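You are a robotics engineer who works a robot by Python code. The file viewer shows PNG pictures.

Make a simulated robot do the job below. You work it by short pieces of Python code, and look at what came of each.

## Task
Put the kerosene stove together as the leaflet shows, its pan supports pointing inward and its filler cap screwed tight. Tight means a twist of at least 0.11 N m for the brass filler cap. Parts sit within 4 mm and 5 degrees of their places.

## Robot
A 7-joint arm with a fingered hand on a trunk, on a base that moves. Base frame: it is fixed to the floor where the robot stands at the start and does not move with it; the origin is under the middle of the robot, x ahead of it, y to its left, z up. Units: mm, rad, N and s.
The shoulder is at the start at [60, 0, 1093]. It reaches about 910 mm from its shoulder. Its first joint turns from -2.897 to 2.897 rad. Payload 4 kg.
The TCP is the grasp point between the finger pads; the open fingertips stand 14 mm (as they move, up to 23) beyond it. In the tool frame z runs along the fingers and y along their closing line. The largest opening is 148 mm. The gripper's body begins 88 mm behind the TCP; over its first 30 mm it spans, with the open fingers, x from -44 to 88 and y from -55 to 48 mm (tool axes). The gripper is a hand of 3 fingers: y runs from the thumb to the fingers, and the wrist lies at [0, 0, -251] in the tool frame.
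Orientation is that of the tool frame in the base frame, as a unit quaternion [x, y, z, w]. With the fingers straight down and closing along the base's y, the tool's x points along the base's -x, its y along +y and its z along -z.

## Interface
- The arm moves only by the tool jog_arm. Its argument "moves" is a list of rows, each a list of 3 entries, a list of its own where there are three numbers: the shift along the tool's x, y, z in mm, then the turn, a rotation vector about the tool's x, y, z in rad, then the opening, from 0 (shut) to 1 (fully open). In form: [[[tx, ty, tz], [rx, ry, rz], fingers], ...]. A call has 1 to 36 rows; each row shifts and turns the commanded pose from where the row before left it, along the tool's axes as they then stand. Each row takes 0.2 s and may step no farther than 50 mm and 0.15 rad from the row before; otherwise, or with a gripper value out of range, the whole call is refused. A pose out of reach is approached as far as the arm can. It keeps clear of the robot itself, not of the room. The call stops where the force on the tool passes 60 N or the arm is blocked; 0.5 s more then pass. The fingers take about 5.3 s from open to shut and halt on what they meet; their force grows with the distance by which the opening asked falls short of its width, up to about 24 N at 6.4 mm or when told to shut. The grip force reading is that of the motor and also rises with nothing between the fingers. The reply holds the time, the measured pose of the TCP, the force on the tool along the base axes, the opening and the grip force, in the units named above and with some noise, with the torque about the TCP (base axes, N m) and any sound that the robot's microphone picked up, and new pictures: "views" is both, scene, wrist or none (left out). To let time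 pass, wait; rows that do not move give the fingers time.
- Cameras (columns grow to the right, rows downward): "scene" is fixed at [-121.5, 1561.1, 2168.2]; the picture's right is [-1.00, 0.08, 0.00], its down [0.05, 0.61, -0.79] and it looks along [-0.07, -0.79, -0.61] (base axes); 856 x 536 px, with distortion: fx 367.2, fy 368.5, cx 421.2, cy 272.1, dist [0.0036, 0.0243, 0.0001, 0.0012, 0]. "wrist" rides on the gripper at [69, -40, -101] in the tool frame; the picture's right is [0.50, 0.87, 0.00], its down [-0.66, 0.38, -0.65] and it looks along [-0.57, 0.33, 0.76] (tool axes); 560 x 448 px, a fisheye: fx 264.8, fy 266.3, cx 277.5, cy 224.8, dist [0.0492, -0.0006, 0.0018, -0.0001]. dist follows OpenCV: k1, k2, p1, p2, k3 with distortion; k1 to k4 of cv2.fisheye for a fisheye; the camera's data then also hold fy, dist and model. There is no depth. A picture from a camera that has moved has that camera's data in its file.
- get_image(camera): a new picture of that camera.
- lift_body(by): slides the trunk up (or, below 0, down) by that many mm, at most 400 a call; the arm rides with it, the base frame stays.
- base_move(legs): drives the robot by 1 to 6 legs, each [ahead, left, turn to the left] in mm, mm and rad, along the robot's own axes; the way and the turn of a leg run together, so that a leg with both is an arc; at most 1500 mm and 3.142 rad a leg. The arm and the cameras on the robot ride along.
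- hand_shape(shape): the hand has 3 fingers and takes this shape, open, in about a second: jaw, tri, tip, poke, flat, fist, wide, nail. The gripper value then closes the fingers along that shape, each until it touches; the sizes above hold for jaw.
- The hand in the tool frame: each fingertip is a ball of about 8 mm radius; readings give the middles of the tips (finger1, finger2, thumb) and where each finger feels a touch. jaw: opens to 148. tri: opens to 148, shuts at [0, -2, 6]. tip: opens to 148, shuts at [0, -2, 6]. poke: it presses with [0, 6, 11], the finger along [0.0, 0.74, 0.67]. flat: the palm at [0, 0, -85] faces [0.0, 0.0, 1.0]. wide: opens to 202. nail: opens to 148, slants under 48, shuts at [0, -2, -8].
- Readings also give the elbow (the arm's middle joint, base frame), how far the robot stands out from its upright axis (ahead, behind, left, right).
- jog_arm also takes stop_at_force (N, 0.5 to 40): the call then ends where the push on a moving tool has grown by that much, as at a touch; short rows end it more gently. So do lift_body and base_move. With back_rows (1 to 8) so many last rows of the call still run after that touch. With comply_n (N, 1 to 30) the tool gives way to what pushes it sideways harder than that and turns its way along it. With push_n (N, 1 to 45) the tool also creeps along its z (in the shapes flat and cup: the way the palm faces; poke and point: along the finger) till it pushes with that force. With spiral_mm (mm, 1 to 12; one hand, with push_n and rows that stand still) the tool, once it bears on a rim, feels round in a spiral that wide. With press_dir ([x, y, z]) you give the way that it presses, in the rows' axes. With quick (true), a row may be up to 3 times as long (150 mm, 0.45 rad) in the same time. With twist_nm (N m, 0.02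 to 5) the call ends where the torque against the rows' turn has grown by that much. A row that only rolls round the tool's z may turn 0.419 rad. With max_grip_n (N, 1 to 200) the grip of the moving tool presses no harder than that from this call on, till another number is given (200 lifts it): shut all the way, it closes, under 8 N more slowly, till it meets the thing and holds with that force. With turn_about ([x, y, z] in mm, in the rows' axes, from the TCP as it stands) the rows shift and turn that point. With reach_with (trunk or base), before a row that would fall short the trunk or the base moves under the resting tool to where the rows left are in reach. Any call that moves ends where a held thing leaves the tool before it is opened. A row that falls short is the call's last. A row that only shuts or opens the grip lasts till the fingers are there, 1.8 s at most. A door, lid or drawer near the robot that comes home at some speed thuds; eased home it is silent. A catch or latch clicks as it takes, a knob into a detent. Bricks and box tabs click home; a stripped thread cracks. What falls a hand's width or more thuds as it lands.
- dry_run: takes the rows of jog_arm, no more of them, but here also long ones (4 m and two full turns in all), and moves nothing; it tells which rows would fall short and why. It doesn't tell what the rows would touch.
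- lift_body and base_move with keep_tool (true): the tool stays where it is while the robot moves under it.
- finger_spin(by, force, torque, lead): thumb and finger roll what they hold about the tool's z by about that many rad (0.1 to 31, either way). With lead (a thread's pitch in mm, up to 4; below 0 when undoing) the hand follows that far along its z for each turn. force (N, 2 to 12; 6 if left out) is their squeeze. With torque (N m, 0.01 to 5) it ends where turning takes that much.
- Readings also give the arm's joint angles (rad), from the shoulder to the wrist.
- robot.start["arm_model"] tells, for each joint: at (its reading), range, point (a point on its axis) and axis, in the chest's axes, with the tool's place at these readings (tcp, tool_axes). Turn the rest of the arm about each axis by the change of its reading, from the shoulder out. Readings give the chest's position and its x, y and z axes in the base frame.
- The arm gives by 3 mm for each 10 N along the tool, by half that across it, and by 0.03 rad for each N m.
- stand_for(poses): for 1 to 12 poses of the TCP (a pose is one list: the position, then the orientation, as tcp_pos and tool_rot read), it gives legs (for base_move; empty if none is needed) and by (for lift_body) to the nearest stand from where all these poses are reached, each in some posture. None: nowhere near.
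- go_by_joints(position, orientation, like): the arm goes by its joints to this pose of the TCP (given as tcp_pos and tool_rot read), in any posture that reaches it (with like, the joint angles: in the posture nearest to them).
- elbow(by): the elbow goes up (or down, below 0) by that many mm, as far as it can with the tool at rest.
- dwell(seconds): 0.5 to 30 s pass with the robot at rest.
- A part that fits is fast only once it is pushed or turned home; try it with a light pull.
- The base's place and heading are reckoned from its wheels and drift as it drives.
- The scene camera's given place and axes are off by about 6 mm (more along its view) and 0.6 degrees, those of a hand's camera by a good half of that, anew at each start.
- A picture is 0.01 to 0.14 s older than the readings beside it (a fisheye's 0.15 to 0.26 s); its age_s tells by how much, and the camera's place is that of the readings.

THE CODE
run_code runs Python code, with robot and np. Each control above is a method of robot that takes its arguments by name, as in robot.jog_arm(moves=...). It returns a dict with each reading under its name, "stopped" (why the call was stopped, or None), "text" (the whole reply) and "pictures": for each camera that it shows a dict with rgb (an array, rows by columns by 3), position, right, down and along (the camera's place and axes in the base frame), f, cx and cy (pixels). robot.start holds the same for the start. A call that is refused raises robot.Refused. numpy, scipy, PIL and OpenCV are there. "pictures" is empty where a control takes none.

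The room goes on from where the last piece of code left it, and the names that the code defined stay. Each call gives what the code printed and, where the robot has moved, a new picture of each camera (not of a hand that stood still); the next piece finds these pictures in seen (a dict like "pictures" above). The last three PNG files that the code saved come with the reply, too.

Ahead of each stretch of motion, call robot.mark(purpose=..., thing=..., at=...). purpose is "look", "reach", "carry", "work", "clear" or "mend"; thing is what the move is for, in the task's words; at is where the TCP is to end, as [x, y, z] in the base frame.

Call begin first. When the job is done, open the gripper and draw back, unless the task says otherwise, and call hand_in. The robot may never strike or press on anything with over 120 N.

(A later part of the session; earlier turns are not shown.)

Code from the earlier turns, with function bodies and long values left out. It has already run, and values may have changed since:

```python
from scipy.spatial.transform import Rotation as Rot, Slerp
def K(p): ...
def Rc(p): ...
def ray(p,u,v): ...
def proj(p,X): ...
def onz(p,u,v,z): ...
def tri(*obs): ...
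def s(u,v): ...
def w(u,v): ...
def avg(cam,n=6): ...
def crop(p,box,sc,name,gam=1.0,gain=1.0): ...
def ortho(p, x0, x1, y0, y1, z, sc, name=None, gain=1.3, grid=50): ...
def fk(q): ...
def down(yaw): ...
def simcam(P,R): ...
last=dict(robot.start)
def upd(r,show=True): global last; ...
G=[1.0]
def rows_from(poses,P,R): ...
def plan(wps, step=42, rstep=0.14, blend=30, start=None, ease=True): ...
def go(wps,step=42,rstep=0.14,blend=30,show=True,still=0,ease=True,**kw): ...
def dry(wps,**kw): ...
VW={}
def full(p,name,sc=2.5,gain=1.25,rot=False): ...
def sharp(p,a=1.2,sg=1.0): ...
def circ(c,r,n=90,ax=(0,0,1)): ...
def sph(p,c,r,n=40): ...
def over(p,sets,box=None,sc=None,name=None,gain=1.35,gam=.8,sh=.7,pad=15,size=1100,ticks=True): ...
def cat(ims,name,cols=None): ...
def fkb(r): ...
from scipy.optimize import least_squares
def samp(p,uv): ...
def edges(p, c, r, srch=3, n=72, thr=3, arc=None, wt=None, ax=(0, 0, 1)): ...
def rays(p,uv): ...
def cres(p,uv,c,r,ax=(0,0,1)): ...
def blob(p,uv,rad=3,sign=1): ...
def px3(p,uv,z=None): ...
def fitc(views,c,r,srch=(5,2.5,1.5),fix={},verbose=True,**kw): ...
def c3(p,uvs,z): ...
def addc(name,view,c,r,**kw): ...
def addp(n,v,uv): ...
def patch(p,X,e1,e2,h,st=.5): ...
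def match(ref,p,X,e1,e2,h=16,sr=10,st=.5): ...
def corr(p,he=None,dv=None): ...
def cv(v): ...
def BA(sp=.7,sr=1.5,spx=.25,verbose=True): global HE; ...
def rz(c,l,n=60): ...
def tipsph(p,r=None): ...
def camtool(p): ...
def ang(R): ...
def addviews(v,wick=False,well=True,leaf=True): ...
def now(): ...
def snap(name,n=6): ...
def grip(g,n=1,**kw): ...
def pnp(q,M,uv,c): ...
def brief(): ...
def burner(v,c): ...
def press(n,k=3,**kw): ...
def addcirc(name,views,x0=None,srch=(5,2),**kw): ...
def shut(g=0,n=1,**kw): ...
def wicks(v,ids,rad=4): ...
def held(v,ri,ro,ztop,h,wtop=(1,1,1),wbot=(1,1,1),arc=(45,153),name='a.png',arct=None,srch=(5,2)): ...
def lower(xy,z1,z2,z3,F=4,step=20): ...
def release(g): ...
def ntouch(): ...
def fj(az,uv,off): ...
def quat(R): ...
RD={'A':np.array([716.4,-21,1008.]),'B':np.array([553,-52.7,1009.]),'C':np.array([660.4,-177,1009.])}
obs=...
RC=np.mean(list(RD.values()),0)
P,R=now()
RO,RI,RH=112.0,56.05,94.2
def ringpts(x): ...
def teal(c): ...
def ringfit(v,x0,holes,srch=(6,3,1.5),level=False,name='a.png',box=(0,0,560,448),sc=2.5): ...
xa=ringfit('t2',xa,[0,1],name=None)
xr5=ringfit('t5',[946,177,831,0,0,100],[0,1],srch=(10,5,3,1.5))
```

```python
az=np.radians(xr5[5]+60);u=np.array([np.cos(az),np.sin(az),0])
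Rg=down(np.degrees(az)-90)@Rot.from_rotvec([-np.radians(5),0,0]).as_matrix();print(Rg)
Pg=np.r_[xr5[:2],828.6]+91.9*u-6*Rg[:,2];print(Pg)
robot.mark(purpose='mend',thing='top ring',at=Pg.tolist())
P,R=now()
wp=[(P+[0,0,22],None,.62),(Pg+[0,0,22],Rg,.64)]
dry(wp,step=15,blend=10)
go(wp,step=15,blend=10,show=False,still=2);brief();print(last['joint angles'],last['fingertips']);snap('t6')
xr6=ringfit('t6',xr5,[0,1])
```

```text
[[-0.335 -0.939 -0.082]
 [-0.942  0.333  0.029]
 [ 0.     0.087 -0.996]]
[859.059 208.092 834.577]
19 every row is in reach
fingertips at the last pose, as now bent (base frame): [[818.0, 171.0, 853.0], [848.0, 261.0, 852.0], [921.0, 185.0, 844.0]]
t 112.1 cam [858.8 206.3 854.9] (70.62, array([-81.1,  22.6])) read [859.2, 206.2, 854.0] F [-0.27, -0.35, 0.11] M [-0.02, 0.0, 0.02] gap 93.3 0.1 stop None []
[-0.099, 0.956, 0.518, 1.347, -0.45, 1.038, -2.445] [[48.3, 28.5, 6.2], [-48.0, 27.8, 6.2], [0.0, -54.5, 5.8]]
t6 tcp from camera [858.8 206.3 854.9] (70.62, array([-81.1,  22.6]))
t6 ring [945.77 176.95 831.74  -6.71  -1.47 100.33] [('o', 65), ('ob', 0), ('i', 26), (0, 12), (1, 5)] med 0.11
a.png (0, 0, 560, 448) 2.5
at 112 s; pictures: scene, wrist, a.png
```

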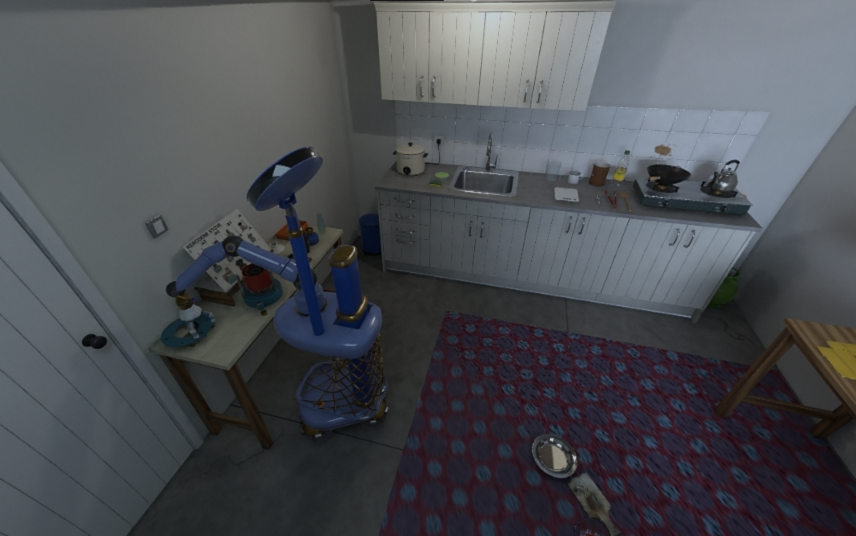

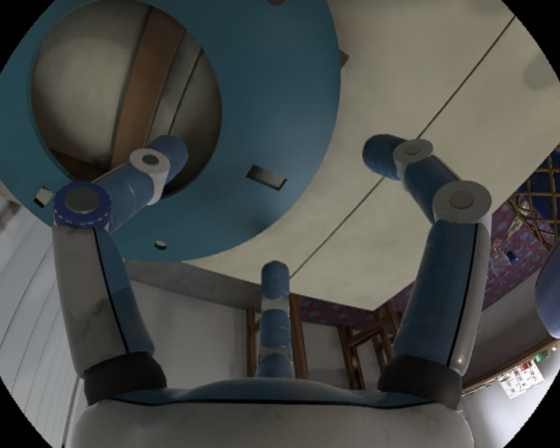

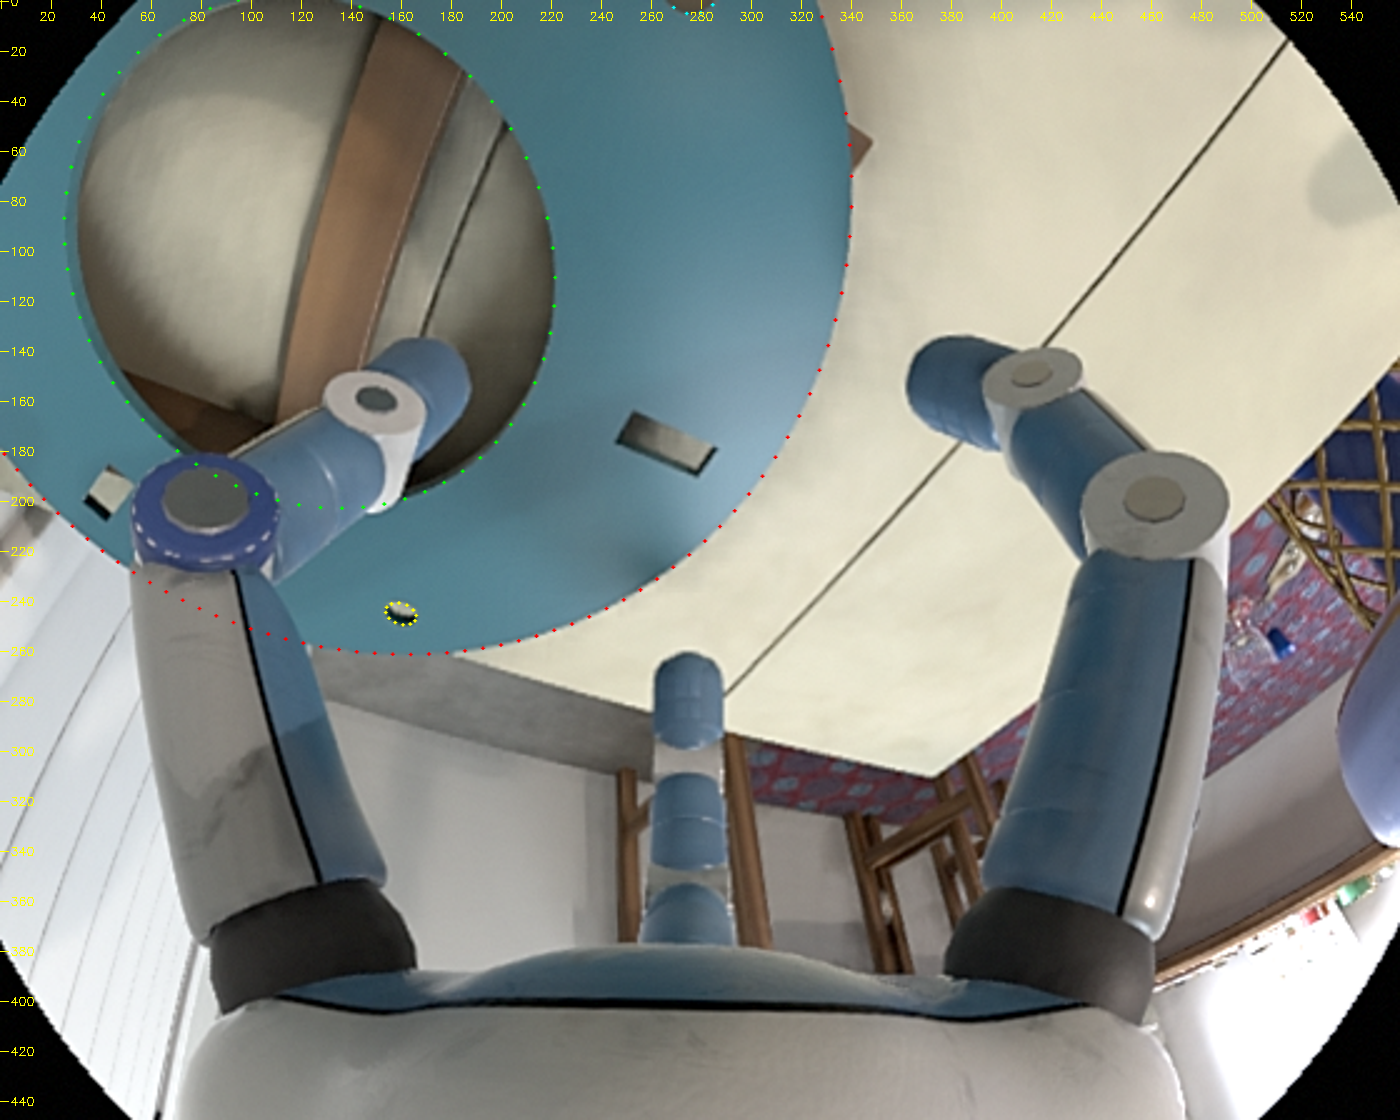

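```python
go([(Pg+[.3,-.3,-.3],Rg,.6)],step=8,show=False,still=1);brief()
shut(0,2,max_grip_n=200);snap('t7')
xr7=ringfit('t7',xr6,[0,1])
def intool(v,x):
    p=VW[v];ax,H,Rt=ringpts(x);print('centre in tool',p['R'].T@(x[:3]-p['P']),'axis in tool',p['R'].T@ax,'tips above top face',[round(float((p['P']+p['R']@np.array(t)-x[:3])@ax),1) for t in p['tips']])
intool('t7',xr7)
```

```text
t 113.4 cam [858.7 209.5 834.8] (70.04, array([-83.3,  33.2])) read [858.9, 208.7, 834.3] F [-1.1, 0.0, 0.6] M [0.04, 0.04, 0.01] gap 88.6 0.1 stop None []
t 115.5 cam [857.6 208.4 836.8] (70.15, array([-89.1,  33.9])) read [859.4, 209.3, 836.2] F [0.02, -0.03, 1.4] M [0.05, 0.19, 0.07] gap 57.4 24.0 stop None []
[[19.1, 22.1, 3.1], [-18.2, 21.1, 3.7], [0.1, -40.7, 6.2]] [[19.7, 16.9, 11.2], [-18.2, 16.7, 10.8], [0.2, -36.7, 5.7]]
t7 tcp from camera [857.6 208.4 836.8] (70.15, array([-89.1,  33.9]))
t7 ring [944.98 177.48 832.5   -5.16  -0.39 100.15] [('o', 61), ('ob', 0), ('i', 25), (0, 12)] med 0.1
a.png (0, 0, 560, 448) 2.5
centre in tool [ -0.589 -92.673  -4.534] axis in tool [-0.006  0.097 -0.995] tips above top face [3.5, 3.0, -5.6]
at 116 s; pictures: scene, wrist, a.png
```

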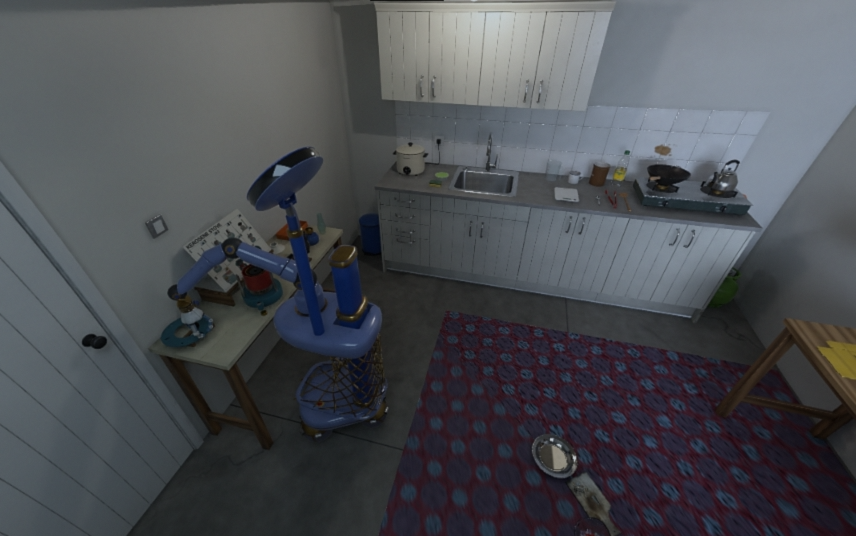

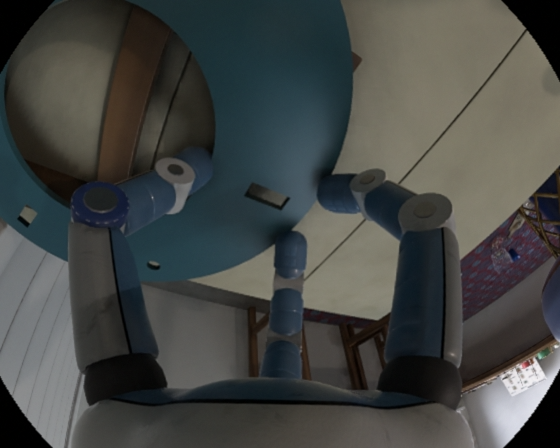

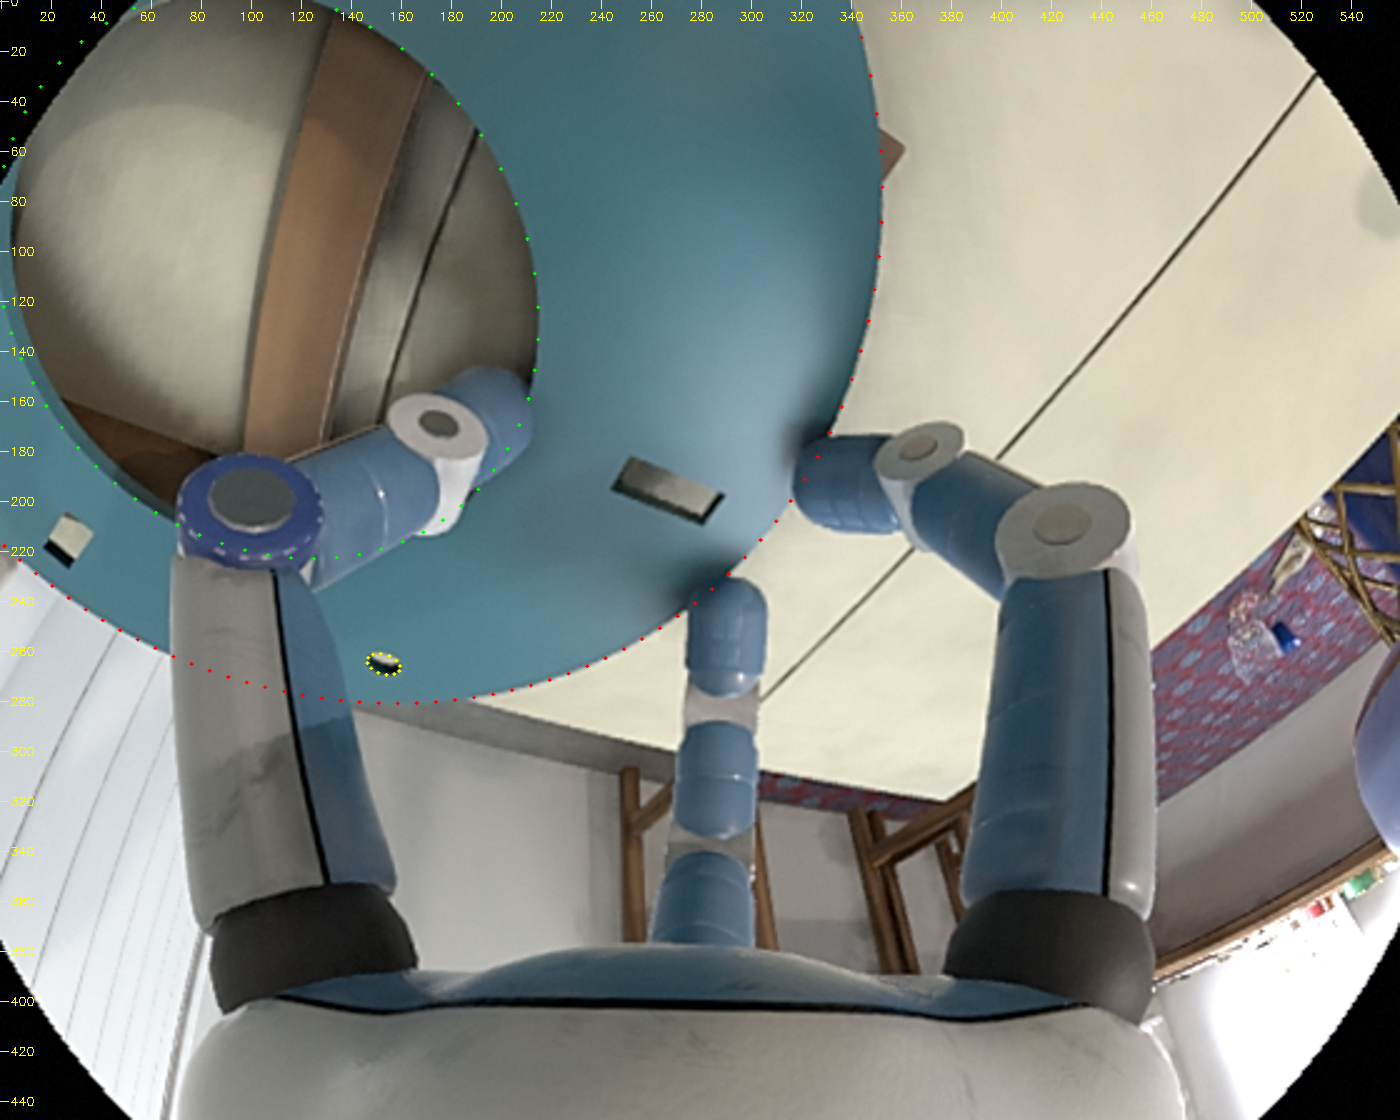

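```python
release(.58)
Rg=down(np.degrees(az)-90)@Rot.from_rotvec([-np.radians(2),0,0]).as_matrix()
Pg=np.r_[(xr7[:2]+92*u[:2]),830.6]
go([(Pg,Rg,.58)],step=4,show=False,still=1);brief();print(last['fingertips'],last.get('touch'))
shut(0,2);snap('t8')
xr8=ringfit('t8',xr7,[0,1]);intool('t8',xr8)
```

```text
t 117.4 cam [857.6 208.3 836.6] (70.13, array([-89.3,  34.3])) read [859.5, 209.3, 836.0] F [0.24, -0.02, 0.53] M [0.02, 0.05, 0.0] gap 85.6 0.1 stop None []
t 118.6 cam [858.7 208.7 828.2] (70.51, array([-30. ,  10.9])) read [860.9, 207.6, 829.0] F [0.5, 0.0, 1.3] M [0.0, -0.02, 0.01] gap 85.8 0.1 stop None []
[[44.0, 26.4, 6.1], [-44.0, 25.7, 6.1], [0.3, -50.8, 6.5]] None
t 120.5 cam [858.8 208.2 828.3] (70.47, array([-32.2,  12.8])) read [860.1, 208.1, 826.8] F [0.11, -0.22, 0.0] M [-0.03, 0.05, -0.01] gap 16.3 24.3 stop None []
[[5.9, 2.2, -1.6], [-6.6, 2.4, -1.4], [-0.8, -9.2, 0.3]] [[37.8, 14.7, -41.3], [-36.6, 15.3, -41.5], [-0.6, -32.3, -29.7]]
t8 tcp from camera [858.9 208.2 828.3] (70.47, array([-32.2,  12.8]))
t8 ring [768.24  98.36 936.15  14.93  53.69 100.15] [('o', 0), ('ob', 0), ('i', 0)] med 0.0
a.png (0, 0, 560, 448) 2.5
centre in tool [ 133.652   52.428 -106.275] axis in tool [-0.005 -0.021 -1.   ] tips above top face [-102.9, -103.1, -104.6]
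at 121 s; pictures: scene, wrist, a.png
```

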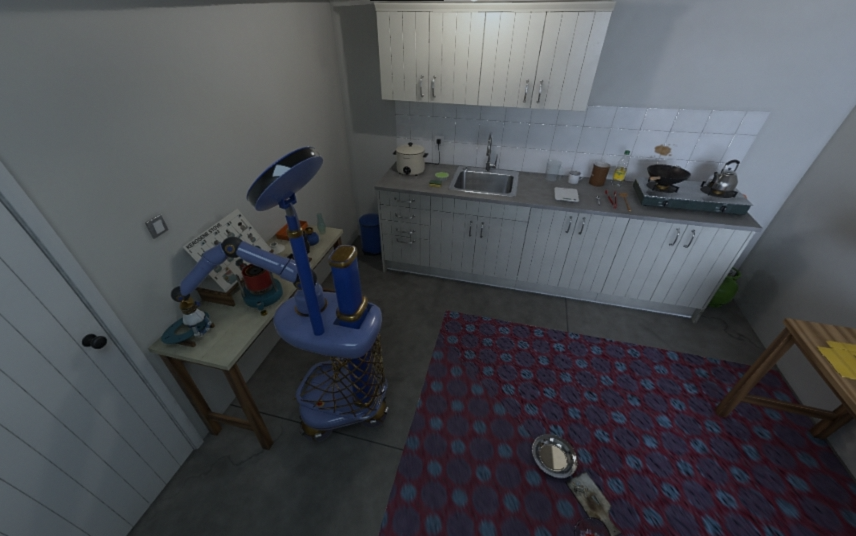

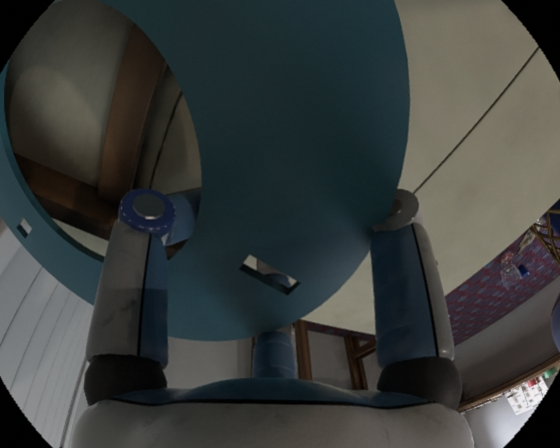

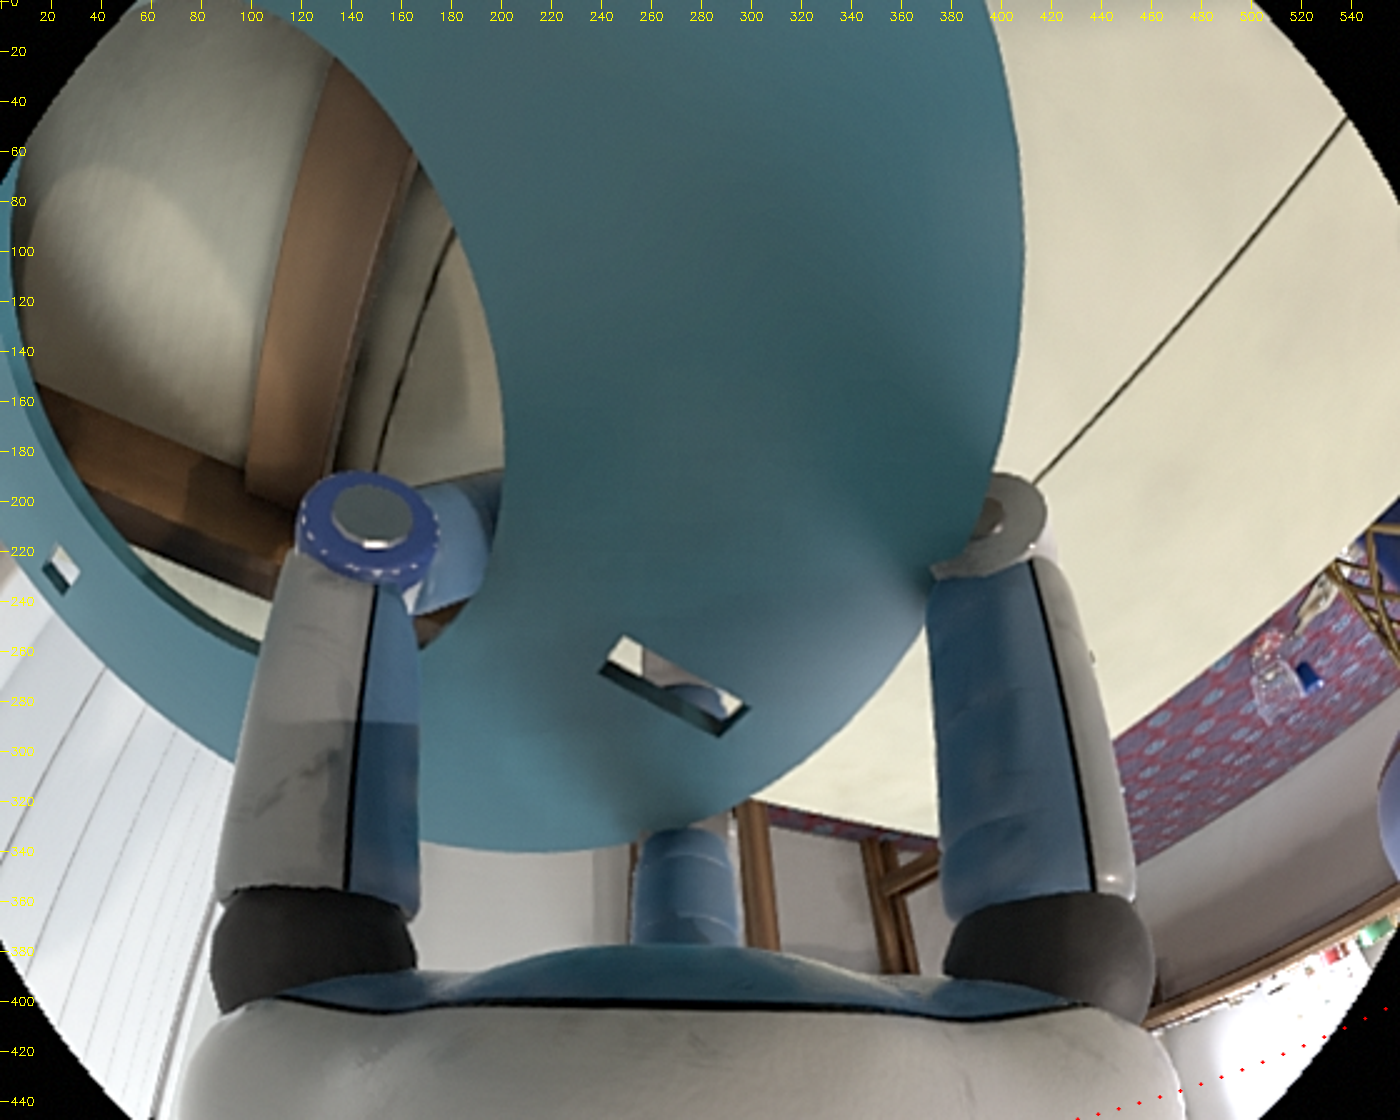

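```python
print(last['force'],last['text'])
rows=[[[0,0,0],[0,0,0],g] for g in (.14,.25,.36,.47,.58)]
G[0]=.58;upd(robot.jog_arm(moves=rows+[[[0,0,0],[0,0,0],.58]]));snap('t9')
xr9=ringfit('t9',xr7,[0,1],srch=(12,6,3,1.5));intool('t9',xr9)
```

```text
[-0.2, 0.0, 0.2] t: 120.5
tcp_pos: [860.1, 208.1, 826.8]
tool_rot: [-0.577, 0.816, 0.014, -0.009]
force: [-0.2, 0.0, 0.2]
mean force: [0.11, -0.22, 0.0]
ft_torque: [-0.03, 0.05, -0.01]
finger_gap: 16.3
grip_force: 24.3
shape: jaw
fingertips: [[5.9, 2.2, -1.6], [-6.6, 2.4, -1.4], [-0.8, -9.2, 0.3]]
touch: [[37.8, 14.7, -41.3], [-36.6, 15.3, -41.5], [-0.6, -32.3, -29.7]]
joint angles: [-0.112, 0.969, 0.489, 1.414, -0.49, 0.913, -2.402]
elbow: [611.6, 111.8, 1256.4]
joints allow a turn about the tool's z of: [6.283, -0.873]
trunk travel left (down, up): [-529.0, 61.0]
robot x, y, heading: [267.0, 180.8, -0.327]
stands out: [620.0, 346.0, 321.0, 294.0]
chest position: [264.7, 179.0, 1093.3]
chest axes: [[0.9452, -0.3266, -0.0002], [0.3266, 0.9452, -0.0002], [0.0002, 0.0001, 1.0]]
t: 124.5
tcp_pos: [860.2, 208.0, 827.3]
tool_rot: [-0.578, 0.816, 0.015, -0.008]
force: [0.1, -0.1, 0.4]
mean force: [0.18, -0.23, -0.9]
ft_torque: [0.0, -0.01, -0.03]
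finger_gap: 86.1
grip_force: 0.0
shape: jaw
fingertips: [[44.2, 24.9, 6.9], [-44.2, 26.1, 6.3], [-1.1, -50.8, 5.9]]
joint angles: [-0.112, 0.967, 0.489, 1.414, -0.49, 0.913, -2.402]
joints allow a turn about the tool's z of: [6.283, -0.873]
chest position: [264.6, 179.0, 1093.3]
--
t9 tcp from camera [858.7 209.2 828.3] (70.45, array([-29.8,  12. ]))
t9 ring [943.84 179.78 831.68  -5.96  -0.06 100.65] [('o', 55), ('ob', 0), ('i', 27), (0, 12)] med 0.1
a.png (0, 0, 560, 448) 2.5
centre in tool [ -0.813 -89.917  -6.307] axis in tool [-0.007  0.034 -0.999] tips above top face [-9.6, -8.3, -10.9]
at 125 s; pictures: scene, wrist, a.png
```

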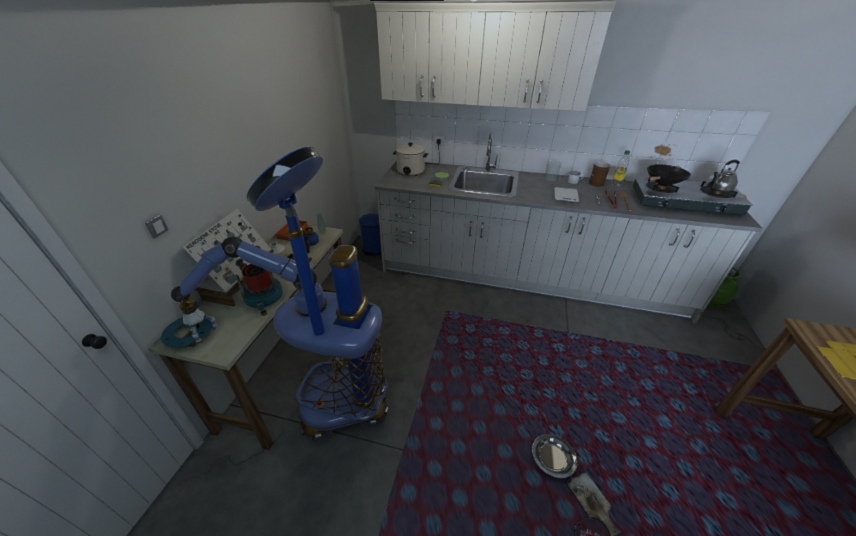

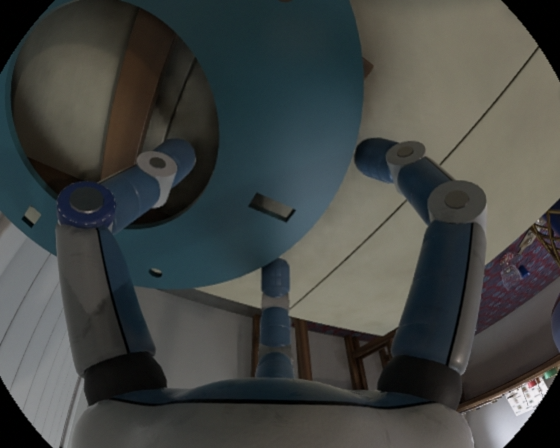

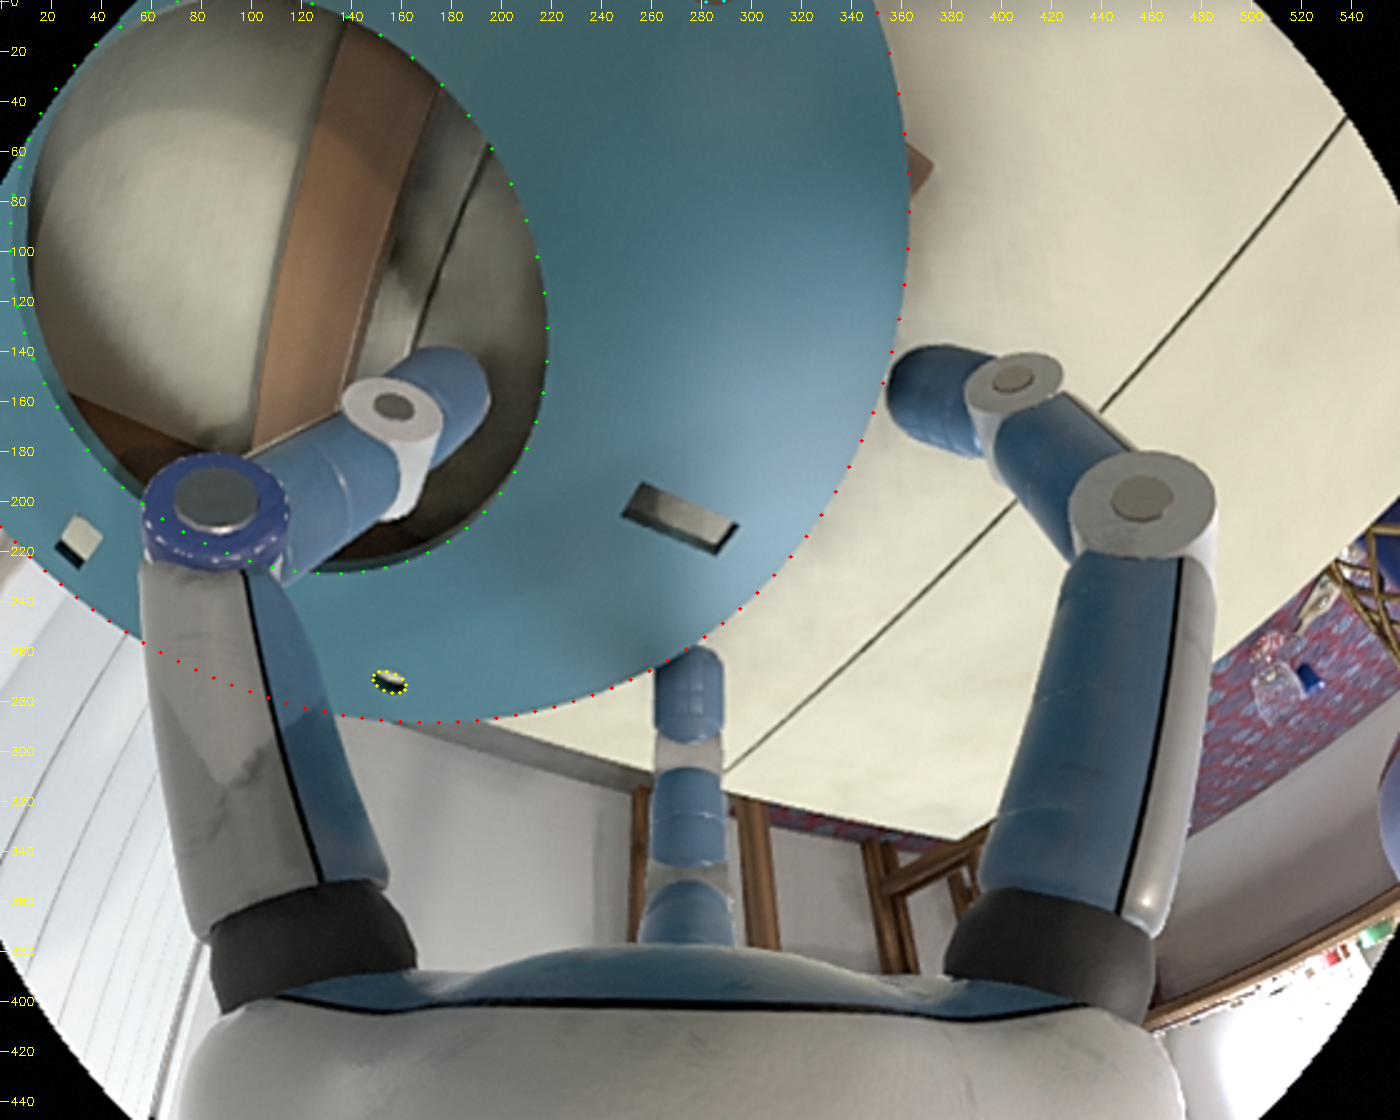

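```python
az=np.radians(xr9[5]+60);u=np.array([np.cos(az),np.sin(az),0])
Rg=down(np.degrees(az)-90)@Rot.from_rotvec([-np.radians(4),0,0]).as_matrix()
Pg=np.r_[(xr9[:2]+92*u[:2]),832.7]
go([(Pg,Rg,.54)],step=4,show=False,still=1);brief()
def tipz():
    P,R=now();return [round(float((P+R@np.array(t))[2]),1) for t in last['fingertips']],[None if t is None else round(float((P+R@np.array(t))[2]),1) for t in (last.get('touch') or [])]
print(tipz())
P,R=now()
if abs(P[2]-Pg[2])<1.1:
    shut(.44,2,max_grip_n=12);print(tipz());snap('t10');x=ringfit('t10',xr9,[0,1]);intool('t10',x)
```

```text
t 125.6 cam [857.5 211.2 832.8] (70.61, array([-59.9,  24.5])) read [859.6, 209.8, 832.3] F [-0.4, 0.5, 0.7] M [-0.02, -0.02, 0.03] gap 79.7 0.1 stop None []
([828.3, 828.5, 823.3], [])
t 127.1 cam [857.5 211.1 832.3] (70.52, array([-61.2,  25.2])) read [859.6, 209.7, 831.8] F [-0.25, 0.05, -0.06] M [0.01, 0.05, -0.03] gap 68.7 6.1 stop None []
[[34.8, 19.9, 4.9], [-35.4, 19.2, 4.8], [0.0, -43.2, 5.9]] [[33.9, 15.0, 5.4], [-32.5, 13.3, 4.8], [-0.3, -36.4, 5.4]]
([828.7, 828.9, 823.6], [827.8, 828.5, 824.6])
t10 tcp from camera [857.5 211.1 832.3] (70.52, array([-61.2,  25.2]))
t10 ring [945.95 180.3  832.6   -4.86  -0.4  102.42] [('o', 55), ('ob', 0), ('i', 25), (0, 12)] med 0.13
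a.png (0, 0, 560, 448) 2.5
centre in tool [ -0.481 -93.427  -6.462] axis in tool [-0.008  0.068 -0.998] tips above top face [-3.9, -3.3, -8.9]
at 127 s; pictures: scene, wrist, a.png
```

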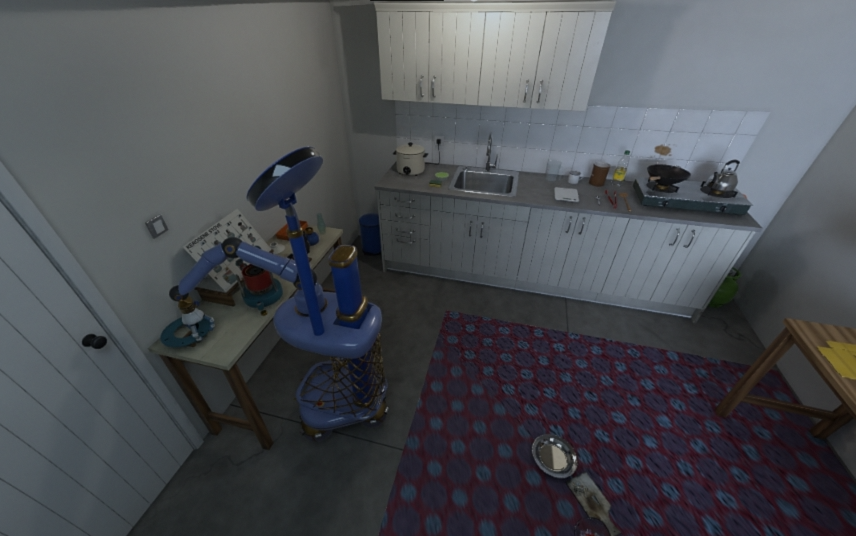

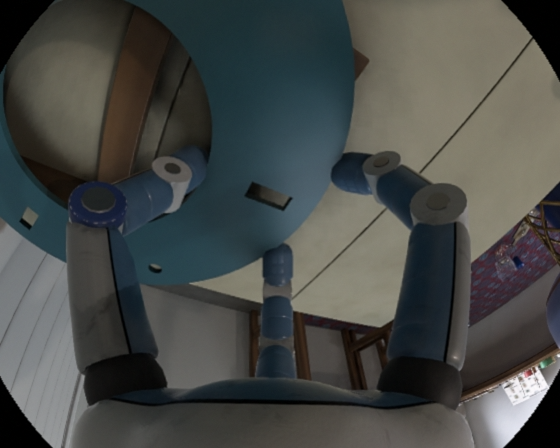

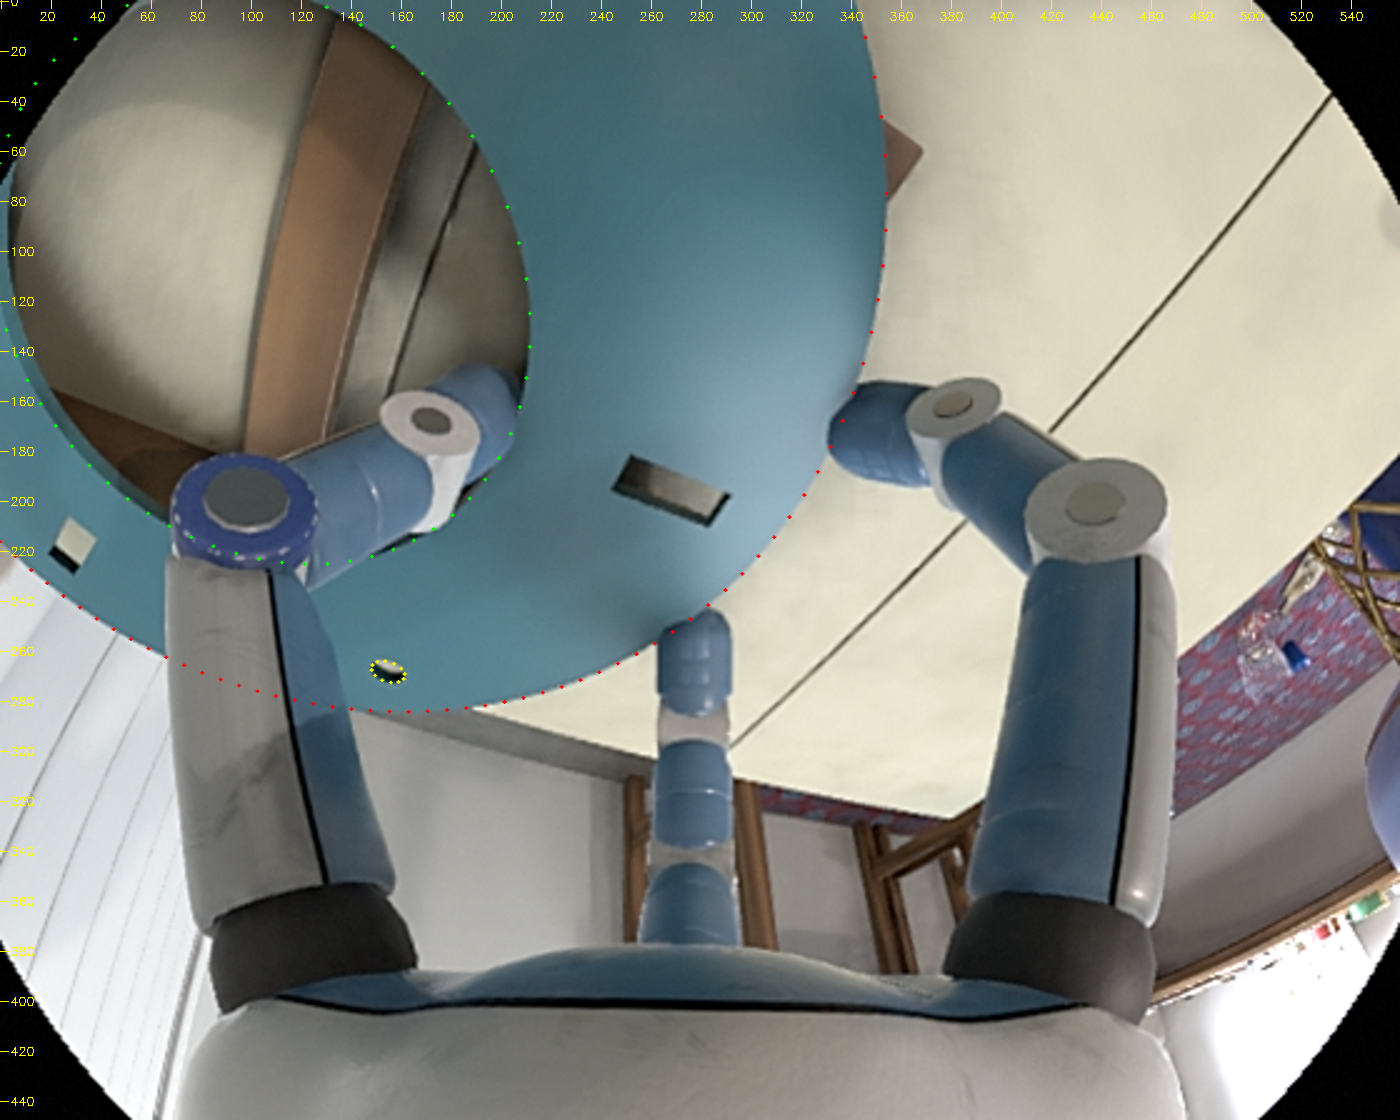

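```python
shut(.41,2,max_grip_n=12);print(tipz())
tz=last['touch']
if ntouch()==3 and all(1<t[2]<9 for t in tz):
    robot.mark(purpose='carry',thing='top ring',at=[627,9,1010])
    P,R=now();go([(P+[0,0,12],None,None)],step=5,show=False,still=3);brief();print(last['fingertips'],last.get('touch'))
snap('t11');x11=ringfit('t11',x+[0,0,8,0,0,0],[0,1],srch=(12,6,3,1.5));intool('t11',x11)
```

```text
t 128.0 cam [857.4 209.4 832.5] (70.91, array([-64.1,  23.5])) read [858.3, 208.4, 833.2] F [0.21, -0.36, -0.27] M [0.04, 0.12, -0.03] gap 64.9 12.0 stop None []
[[30.9, 18.5, 5.4], [-30.2, 18.9, 5.3], [0.0, -43.2, 5.9]] [[30.2, 13.4, 5.3], [-28.8, 13.5, 4.1], [0.8, -38.4, 4.5]]
([828.3, 828.5, 823.6], [828.1, 829.3, 825.4])
t 129.7 cam [857.4 209.8 844.4] (71.02, array([-67.3,  24.8])) read [858.8, 209.2, 844.5] F [0.23, 0.5, -2.03] M [0.05, 0.13, 0.0] gap 65.2 12.1 stop None []
[[32.1, 17.4, 4.8], [-30.2, 18.9, 5.3], [0.0, -43.6, 5.7]] [[30.6, 12.1, 5.2], [-29.0, 13.2, 4.9], [-0.3, -38.2, 6.0]]
t11 tcp from camera [857.5 209.8 844.4] (71.02, array([-67.3,  24.8]))
t11 ring [947.53 180.07 837.03  20.1   72.68 104.3 ] [('o', 60), ('ob', 0), ('i', 25), (0, 12)] med 0.09
a.png (0, 0, 560, 448) 2.5
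centre in tool [ -1.176 -95.126   0.529] axis in tool [-0.006 -0.003 -1.   ] tips above top face [-4.9, -5.0, -5.4]
at 130 s; pictures: scene, wrist, a.png
```

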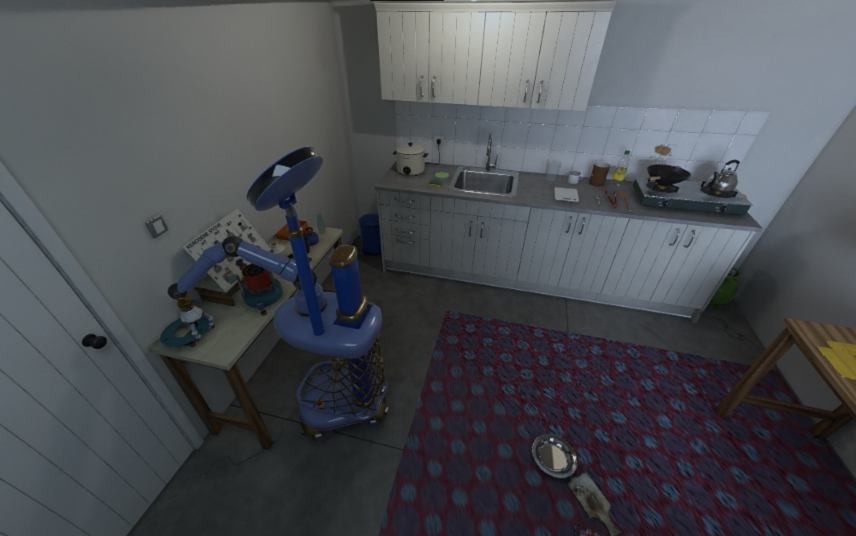

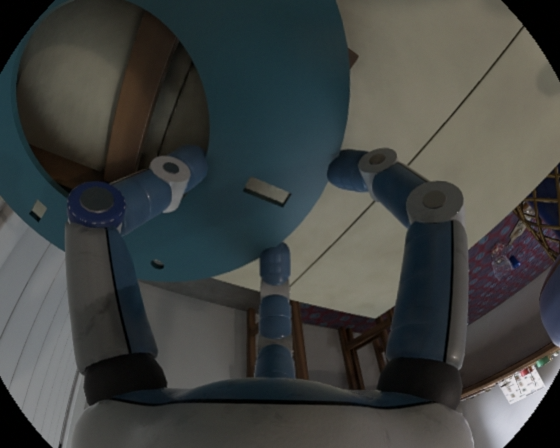

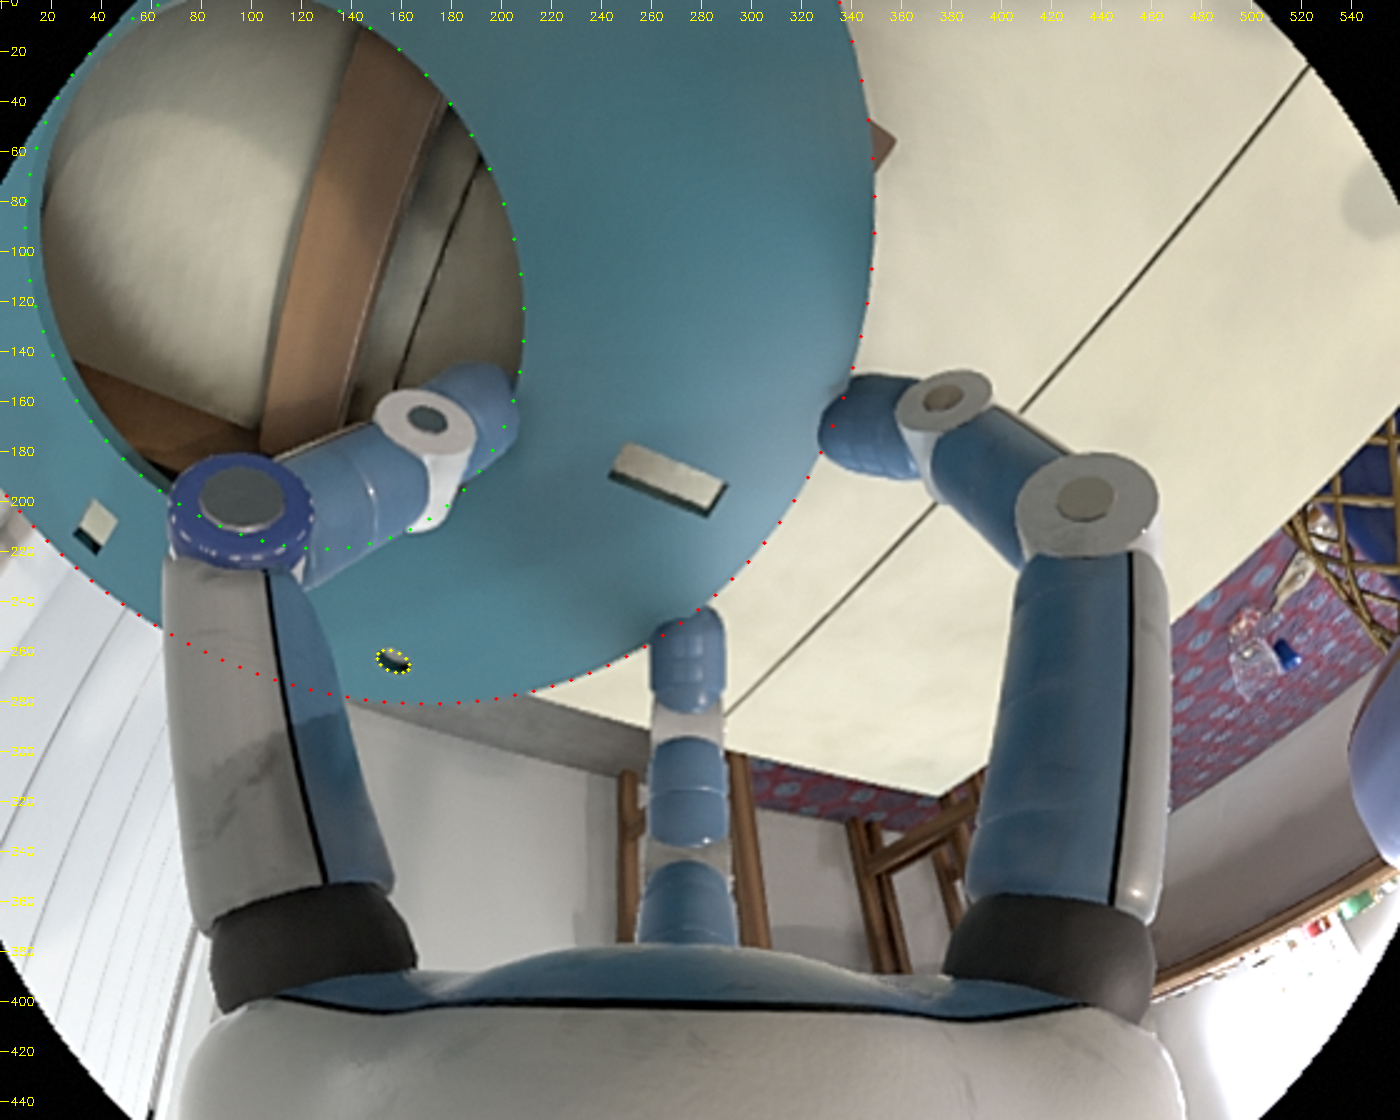

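```python
robot.mark(purpose='mend',thing='top ring',at=[858,209,831])
P,R=now();go([(P-[0,0,11.5],None,None)],step=6,show=False);brief()
release(.55);snap('t12');x12=ringfit('t12',[947,180,832,0,0,104],[0,1],name=None)
az=np.radians(x12[5]+60);u=np.array([np.cos(az),np.sin(az),0])
Rg=down(np.degrees(az)-90)@Rot.from_rotvec([-np.radians(9.5),0,0]).as_matrix()
Pg=np.r_[x12[:2]+113.6*u[:2],828.8]-Rg@np.array([0,22,6.]);print(Pg)
go([(Pg,Rg,.55)],step=4,rstep=.06,show=False,still=1);brief();print(tipz())
```

```text
t 130.8 cam [858.1 209.4 833.4] (70.92, array([-63.4,  24.5])) read [858.5, 208.8, 833.0] F [-0.4, -0.3, -1.7] M [0.0, 0.07, 0.02] gap 64.9 11.9 stop None []
t 132.1 cam [857.7 209.6 833.1] (70.9, array([-62.6,  24.6])) read [858.0, 209.0, 832.8] F [0.15, 0.03, -0.64] M [0.02, -0.03, -0.01] gap 81.3 0.1 stop None []
t12 tcp from camera [857.7 209.6 833.1] (70.9, array([-62.6,  24.6]))
t12 ring [947.78 179.44 832.01  -4.5   -0.63 104.31] [('o', 58), ('ob', 0), ('i', 25), (0, 12)] med 0.12
[860.261 204.032 831.087]
t 133.3 cam [859.9 202.3 829.2] (74.02, array([-157.2,   42.7])) read [860.4, 202.8, 831.8] F [-0.3, 0.0, -0.2] M [0.0, -0.02, 0.02] gap 81.0 0.2 stop None []
([828.5, 827.1, 814.8], [])
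at 133 s; pictures: scene, wrist
```

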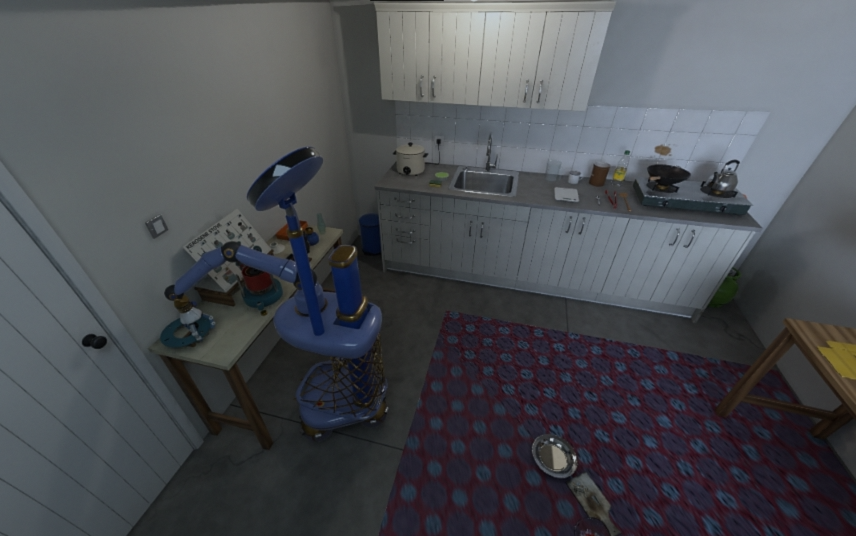

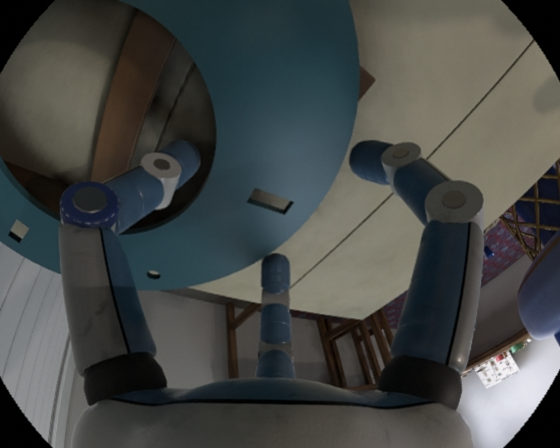

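```python
snap('t13');x13=ringfit('t13',x12,[0,1],name=None);intool('t13',x13)
def ringtool(v,x):
    p=VW[v];ax,H,Rt=ringpts(x);return [round(float((p['P']+p['R']@np.array(t)-x[:3])@ax),1) for t in([33,19,5.2],[-33,19,5.2],[0,-43,5.9])]
print(ringtool('t13',x13),ringtool('t10',x),ringtool('t7',xr7),ringtool('t9',xr9))
```

```text
t13 tcp from camera [860.  202.4 829.3] (74.02, array([-157.2,   42.7]))
t13 ring [947.93 177.32 829.13  -4.84   4.11 104.53] [('o', 53), ('ob', 0), ('i', 22), (0, 13)] med 0.11
centre in tool [ -0.125 -90.272 -14.718] axis in tool [-0.004  0.16  -0.987] tips above top face [-1.2, -2.0, -14.4]
[-2.3, -2.0, -12.8] [-4.2, -3.7, -8.9] [1.0, 1.4, -5.5] [-8.0, -7.6, -10.6]
at 133 s; pictures: none, as the robot has not moved
```

```python
P,R=now();go([(P+[0,0,-1.5],None,.52)],step=4,show=False,still=1);brief()
snap('t14');x14=ringfit('t14',x13,[0,1],name=None);rt=ringtool('t14',x14);print(rt)
if -5<np.mean(rt[:2])<-3:
    shut(.41,2,max_grip_n=12);snap('t15');x15=ringfit('t15',x14,[0,1],name=None);intool('t15',x15)
```

```text
t 134.1 cam [860.4 204.4 829.4] (74.07, array([-155.4,   42.4])) read [861.6, 203.6, 830.4] F [0.6, -1.2, 0.8] M [0.02, 0.0, 0.0] gap 76.6 0.2 stop None []
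t14 tcp from camera [860.4 204.4 829.5] (74.07, array([-155.4,   42.4]))
t14 ring [947.89 179.39 831.53  -4.08  -2.33 104.39] [('o', 51), ('ob', 0), ('i', 22), (0, 13)] med 0.11
[-3.8, -3.7, -14.7]
t 135.6 cam [861.  203.3 829. ] (73.94, array([-158.2,   43.2])) read [861.6, 202.6, 829.0] F [-0.42, -0.11, -0.23] M [0.0, 0.08, 0.0] gap 61.1 2.4 stop None []
[[30.6, 18.8, 4.7], [-30.4, 19.1, 5.1], [-0.2, -41.6, 6.6]] [[29.3, 12.4, 4.2], [-28.4, 12.7, 3.9], [0.5, -37.8, -2.7]]
t15 tcp from camera [861.  203.3 829. ] (73.94, array([-158.2,   43.2]))
t15 ring [952.55 178.28 832.74  -3.08   3.18 107.6 ] [('o', 51), ('ob', 0), ('i', 23), (0, 6)] med 0.06
centre in tool [ -1.253 -92.985 -19.263] axis in tool [-0.002  0.162 -0.987] tips above top face [-5.6, -5.9, -17.2]
at 136 s; pictures: scene, wrist
```

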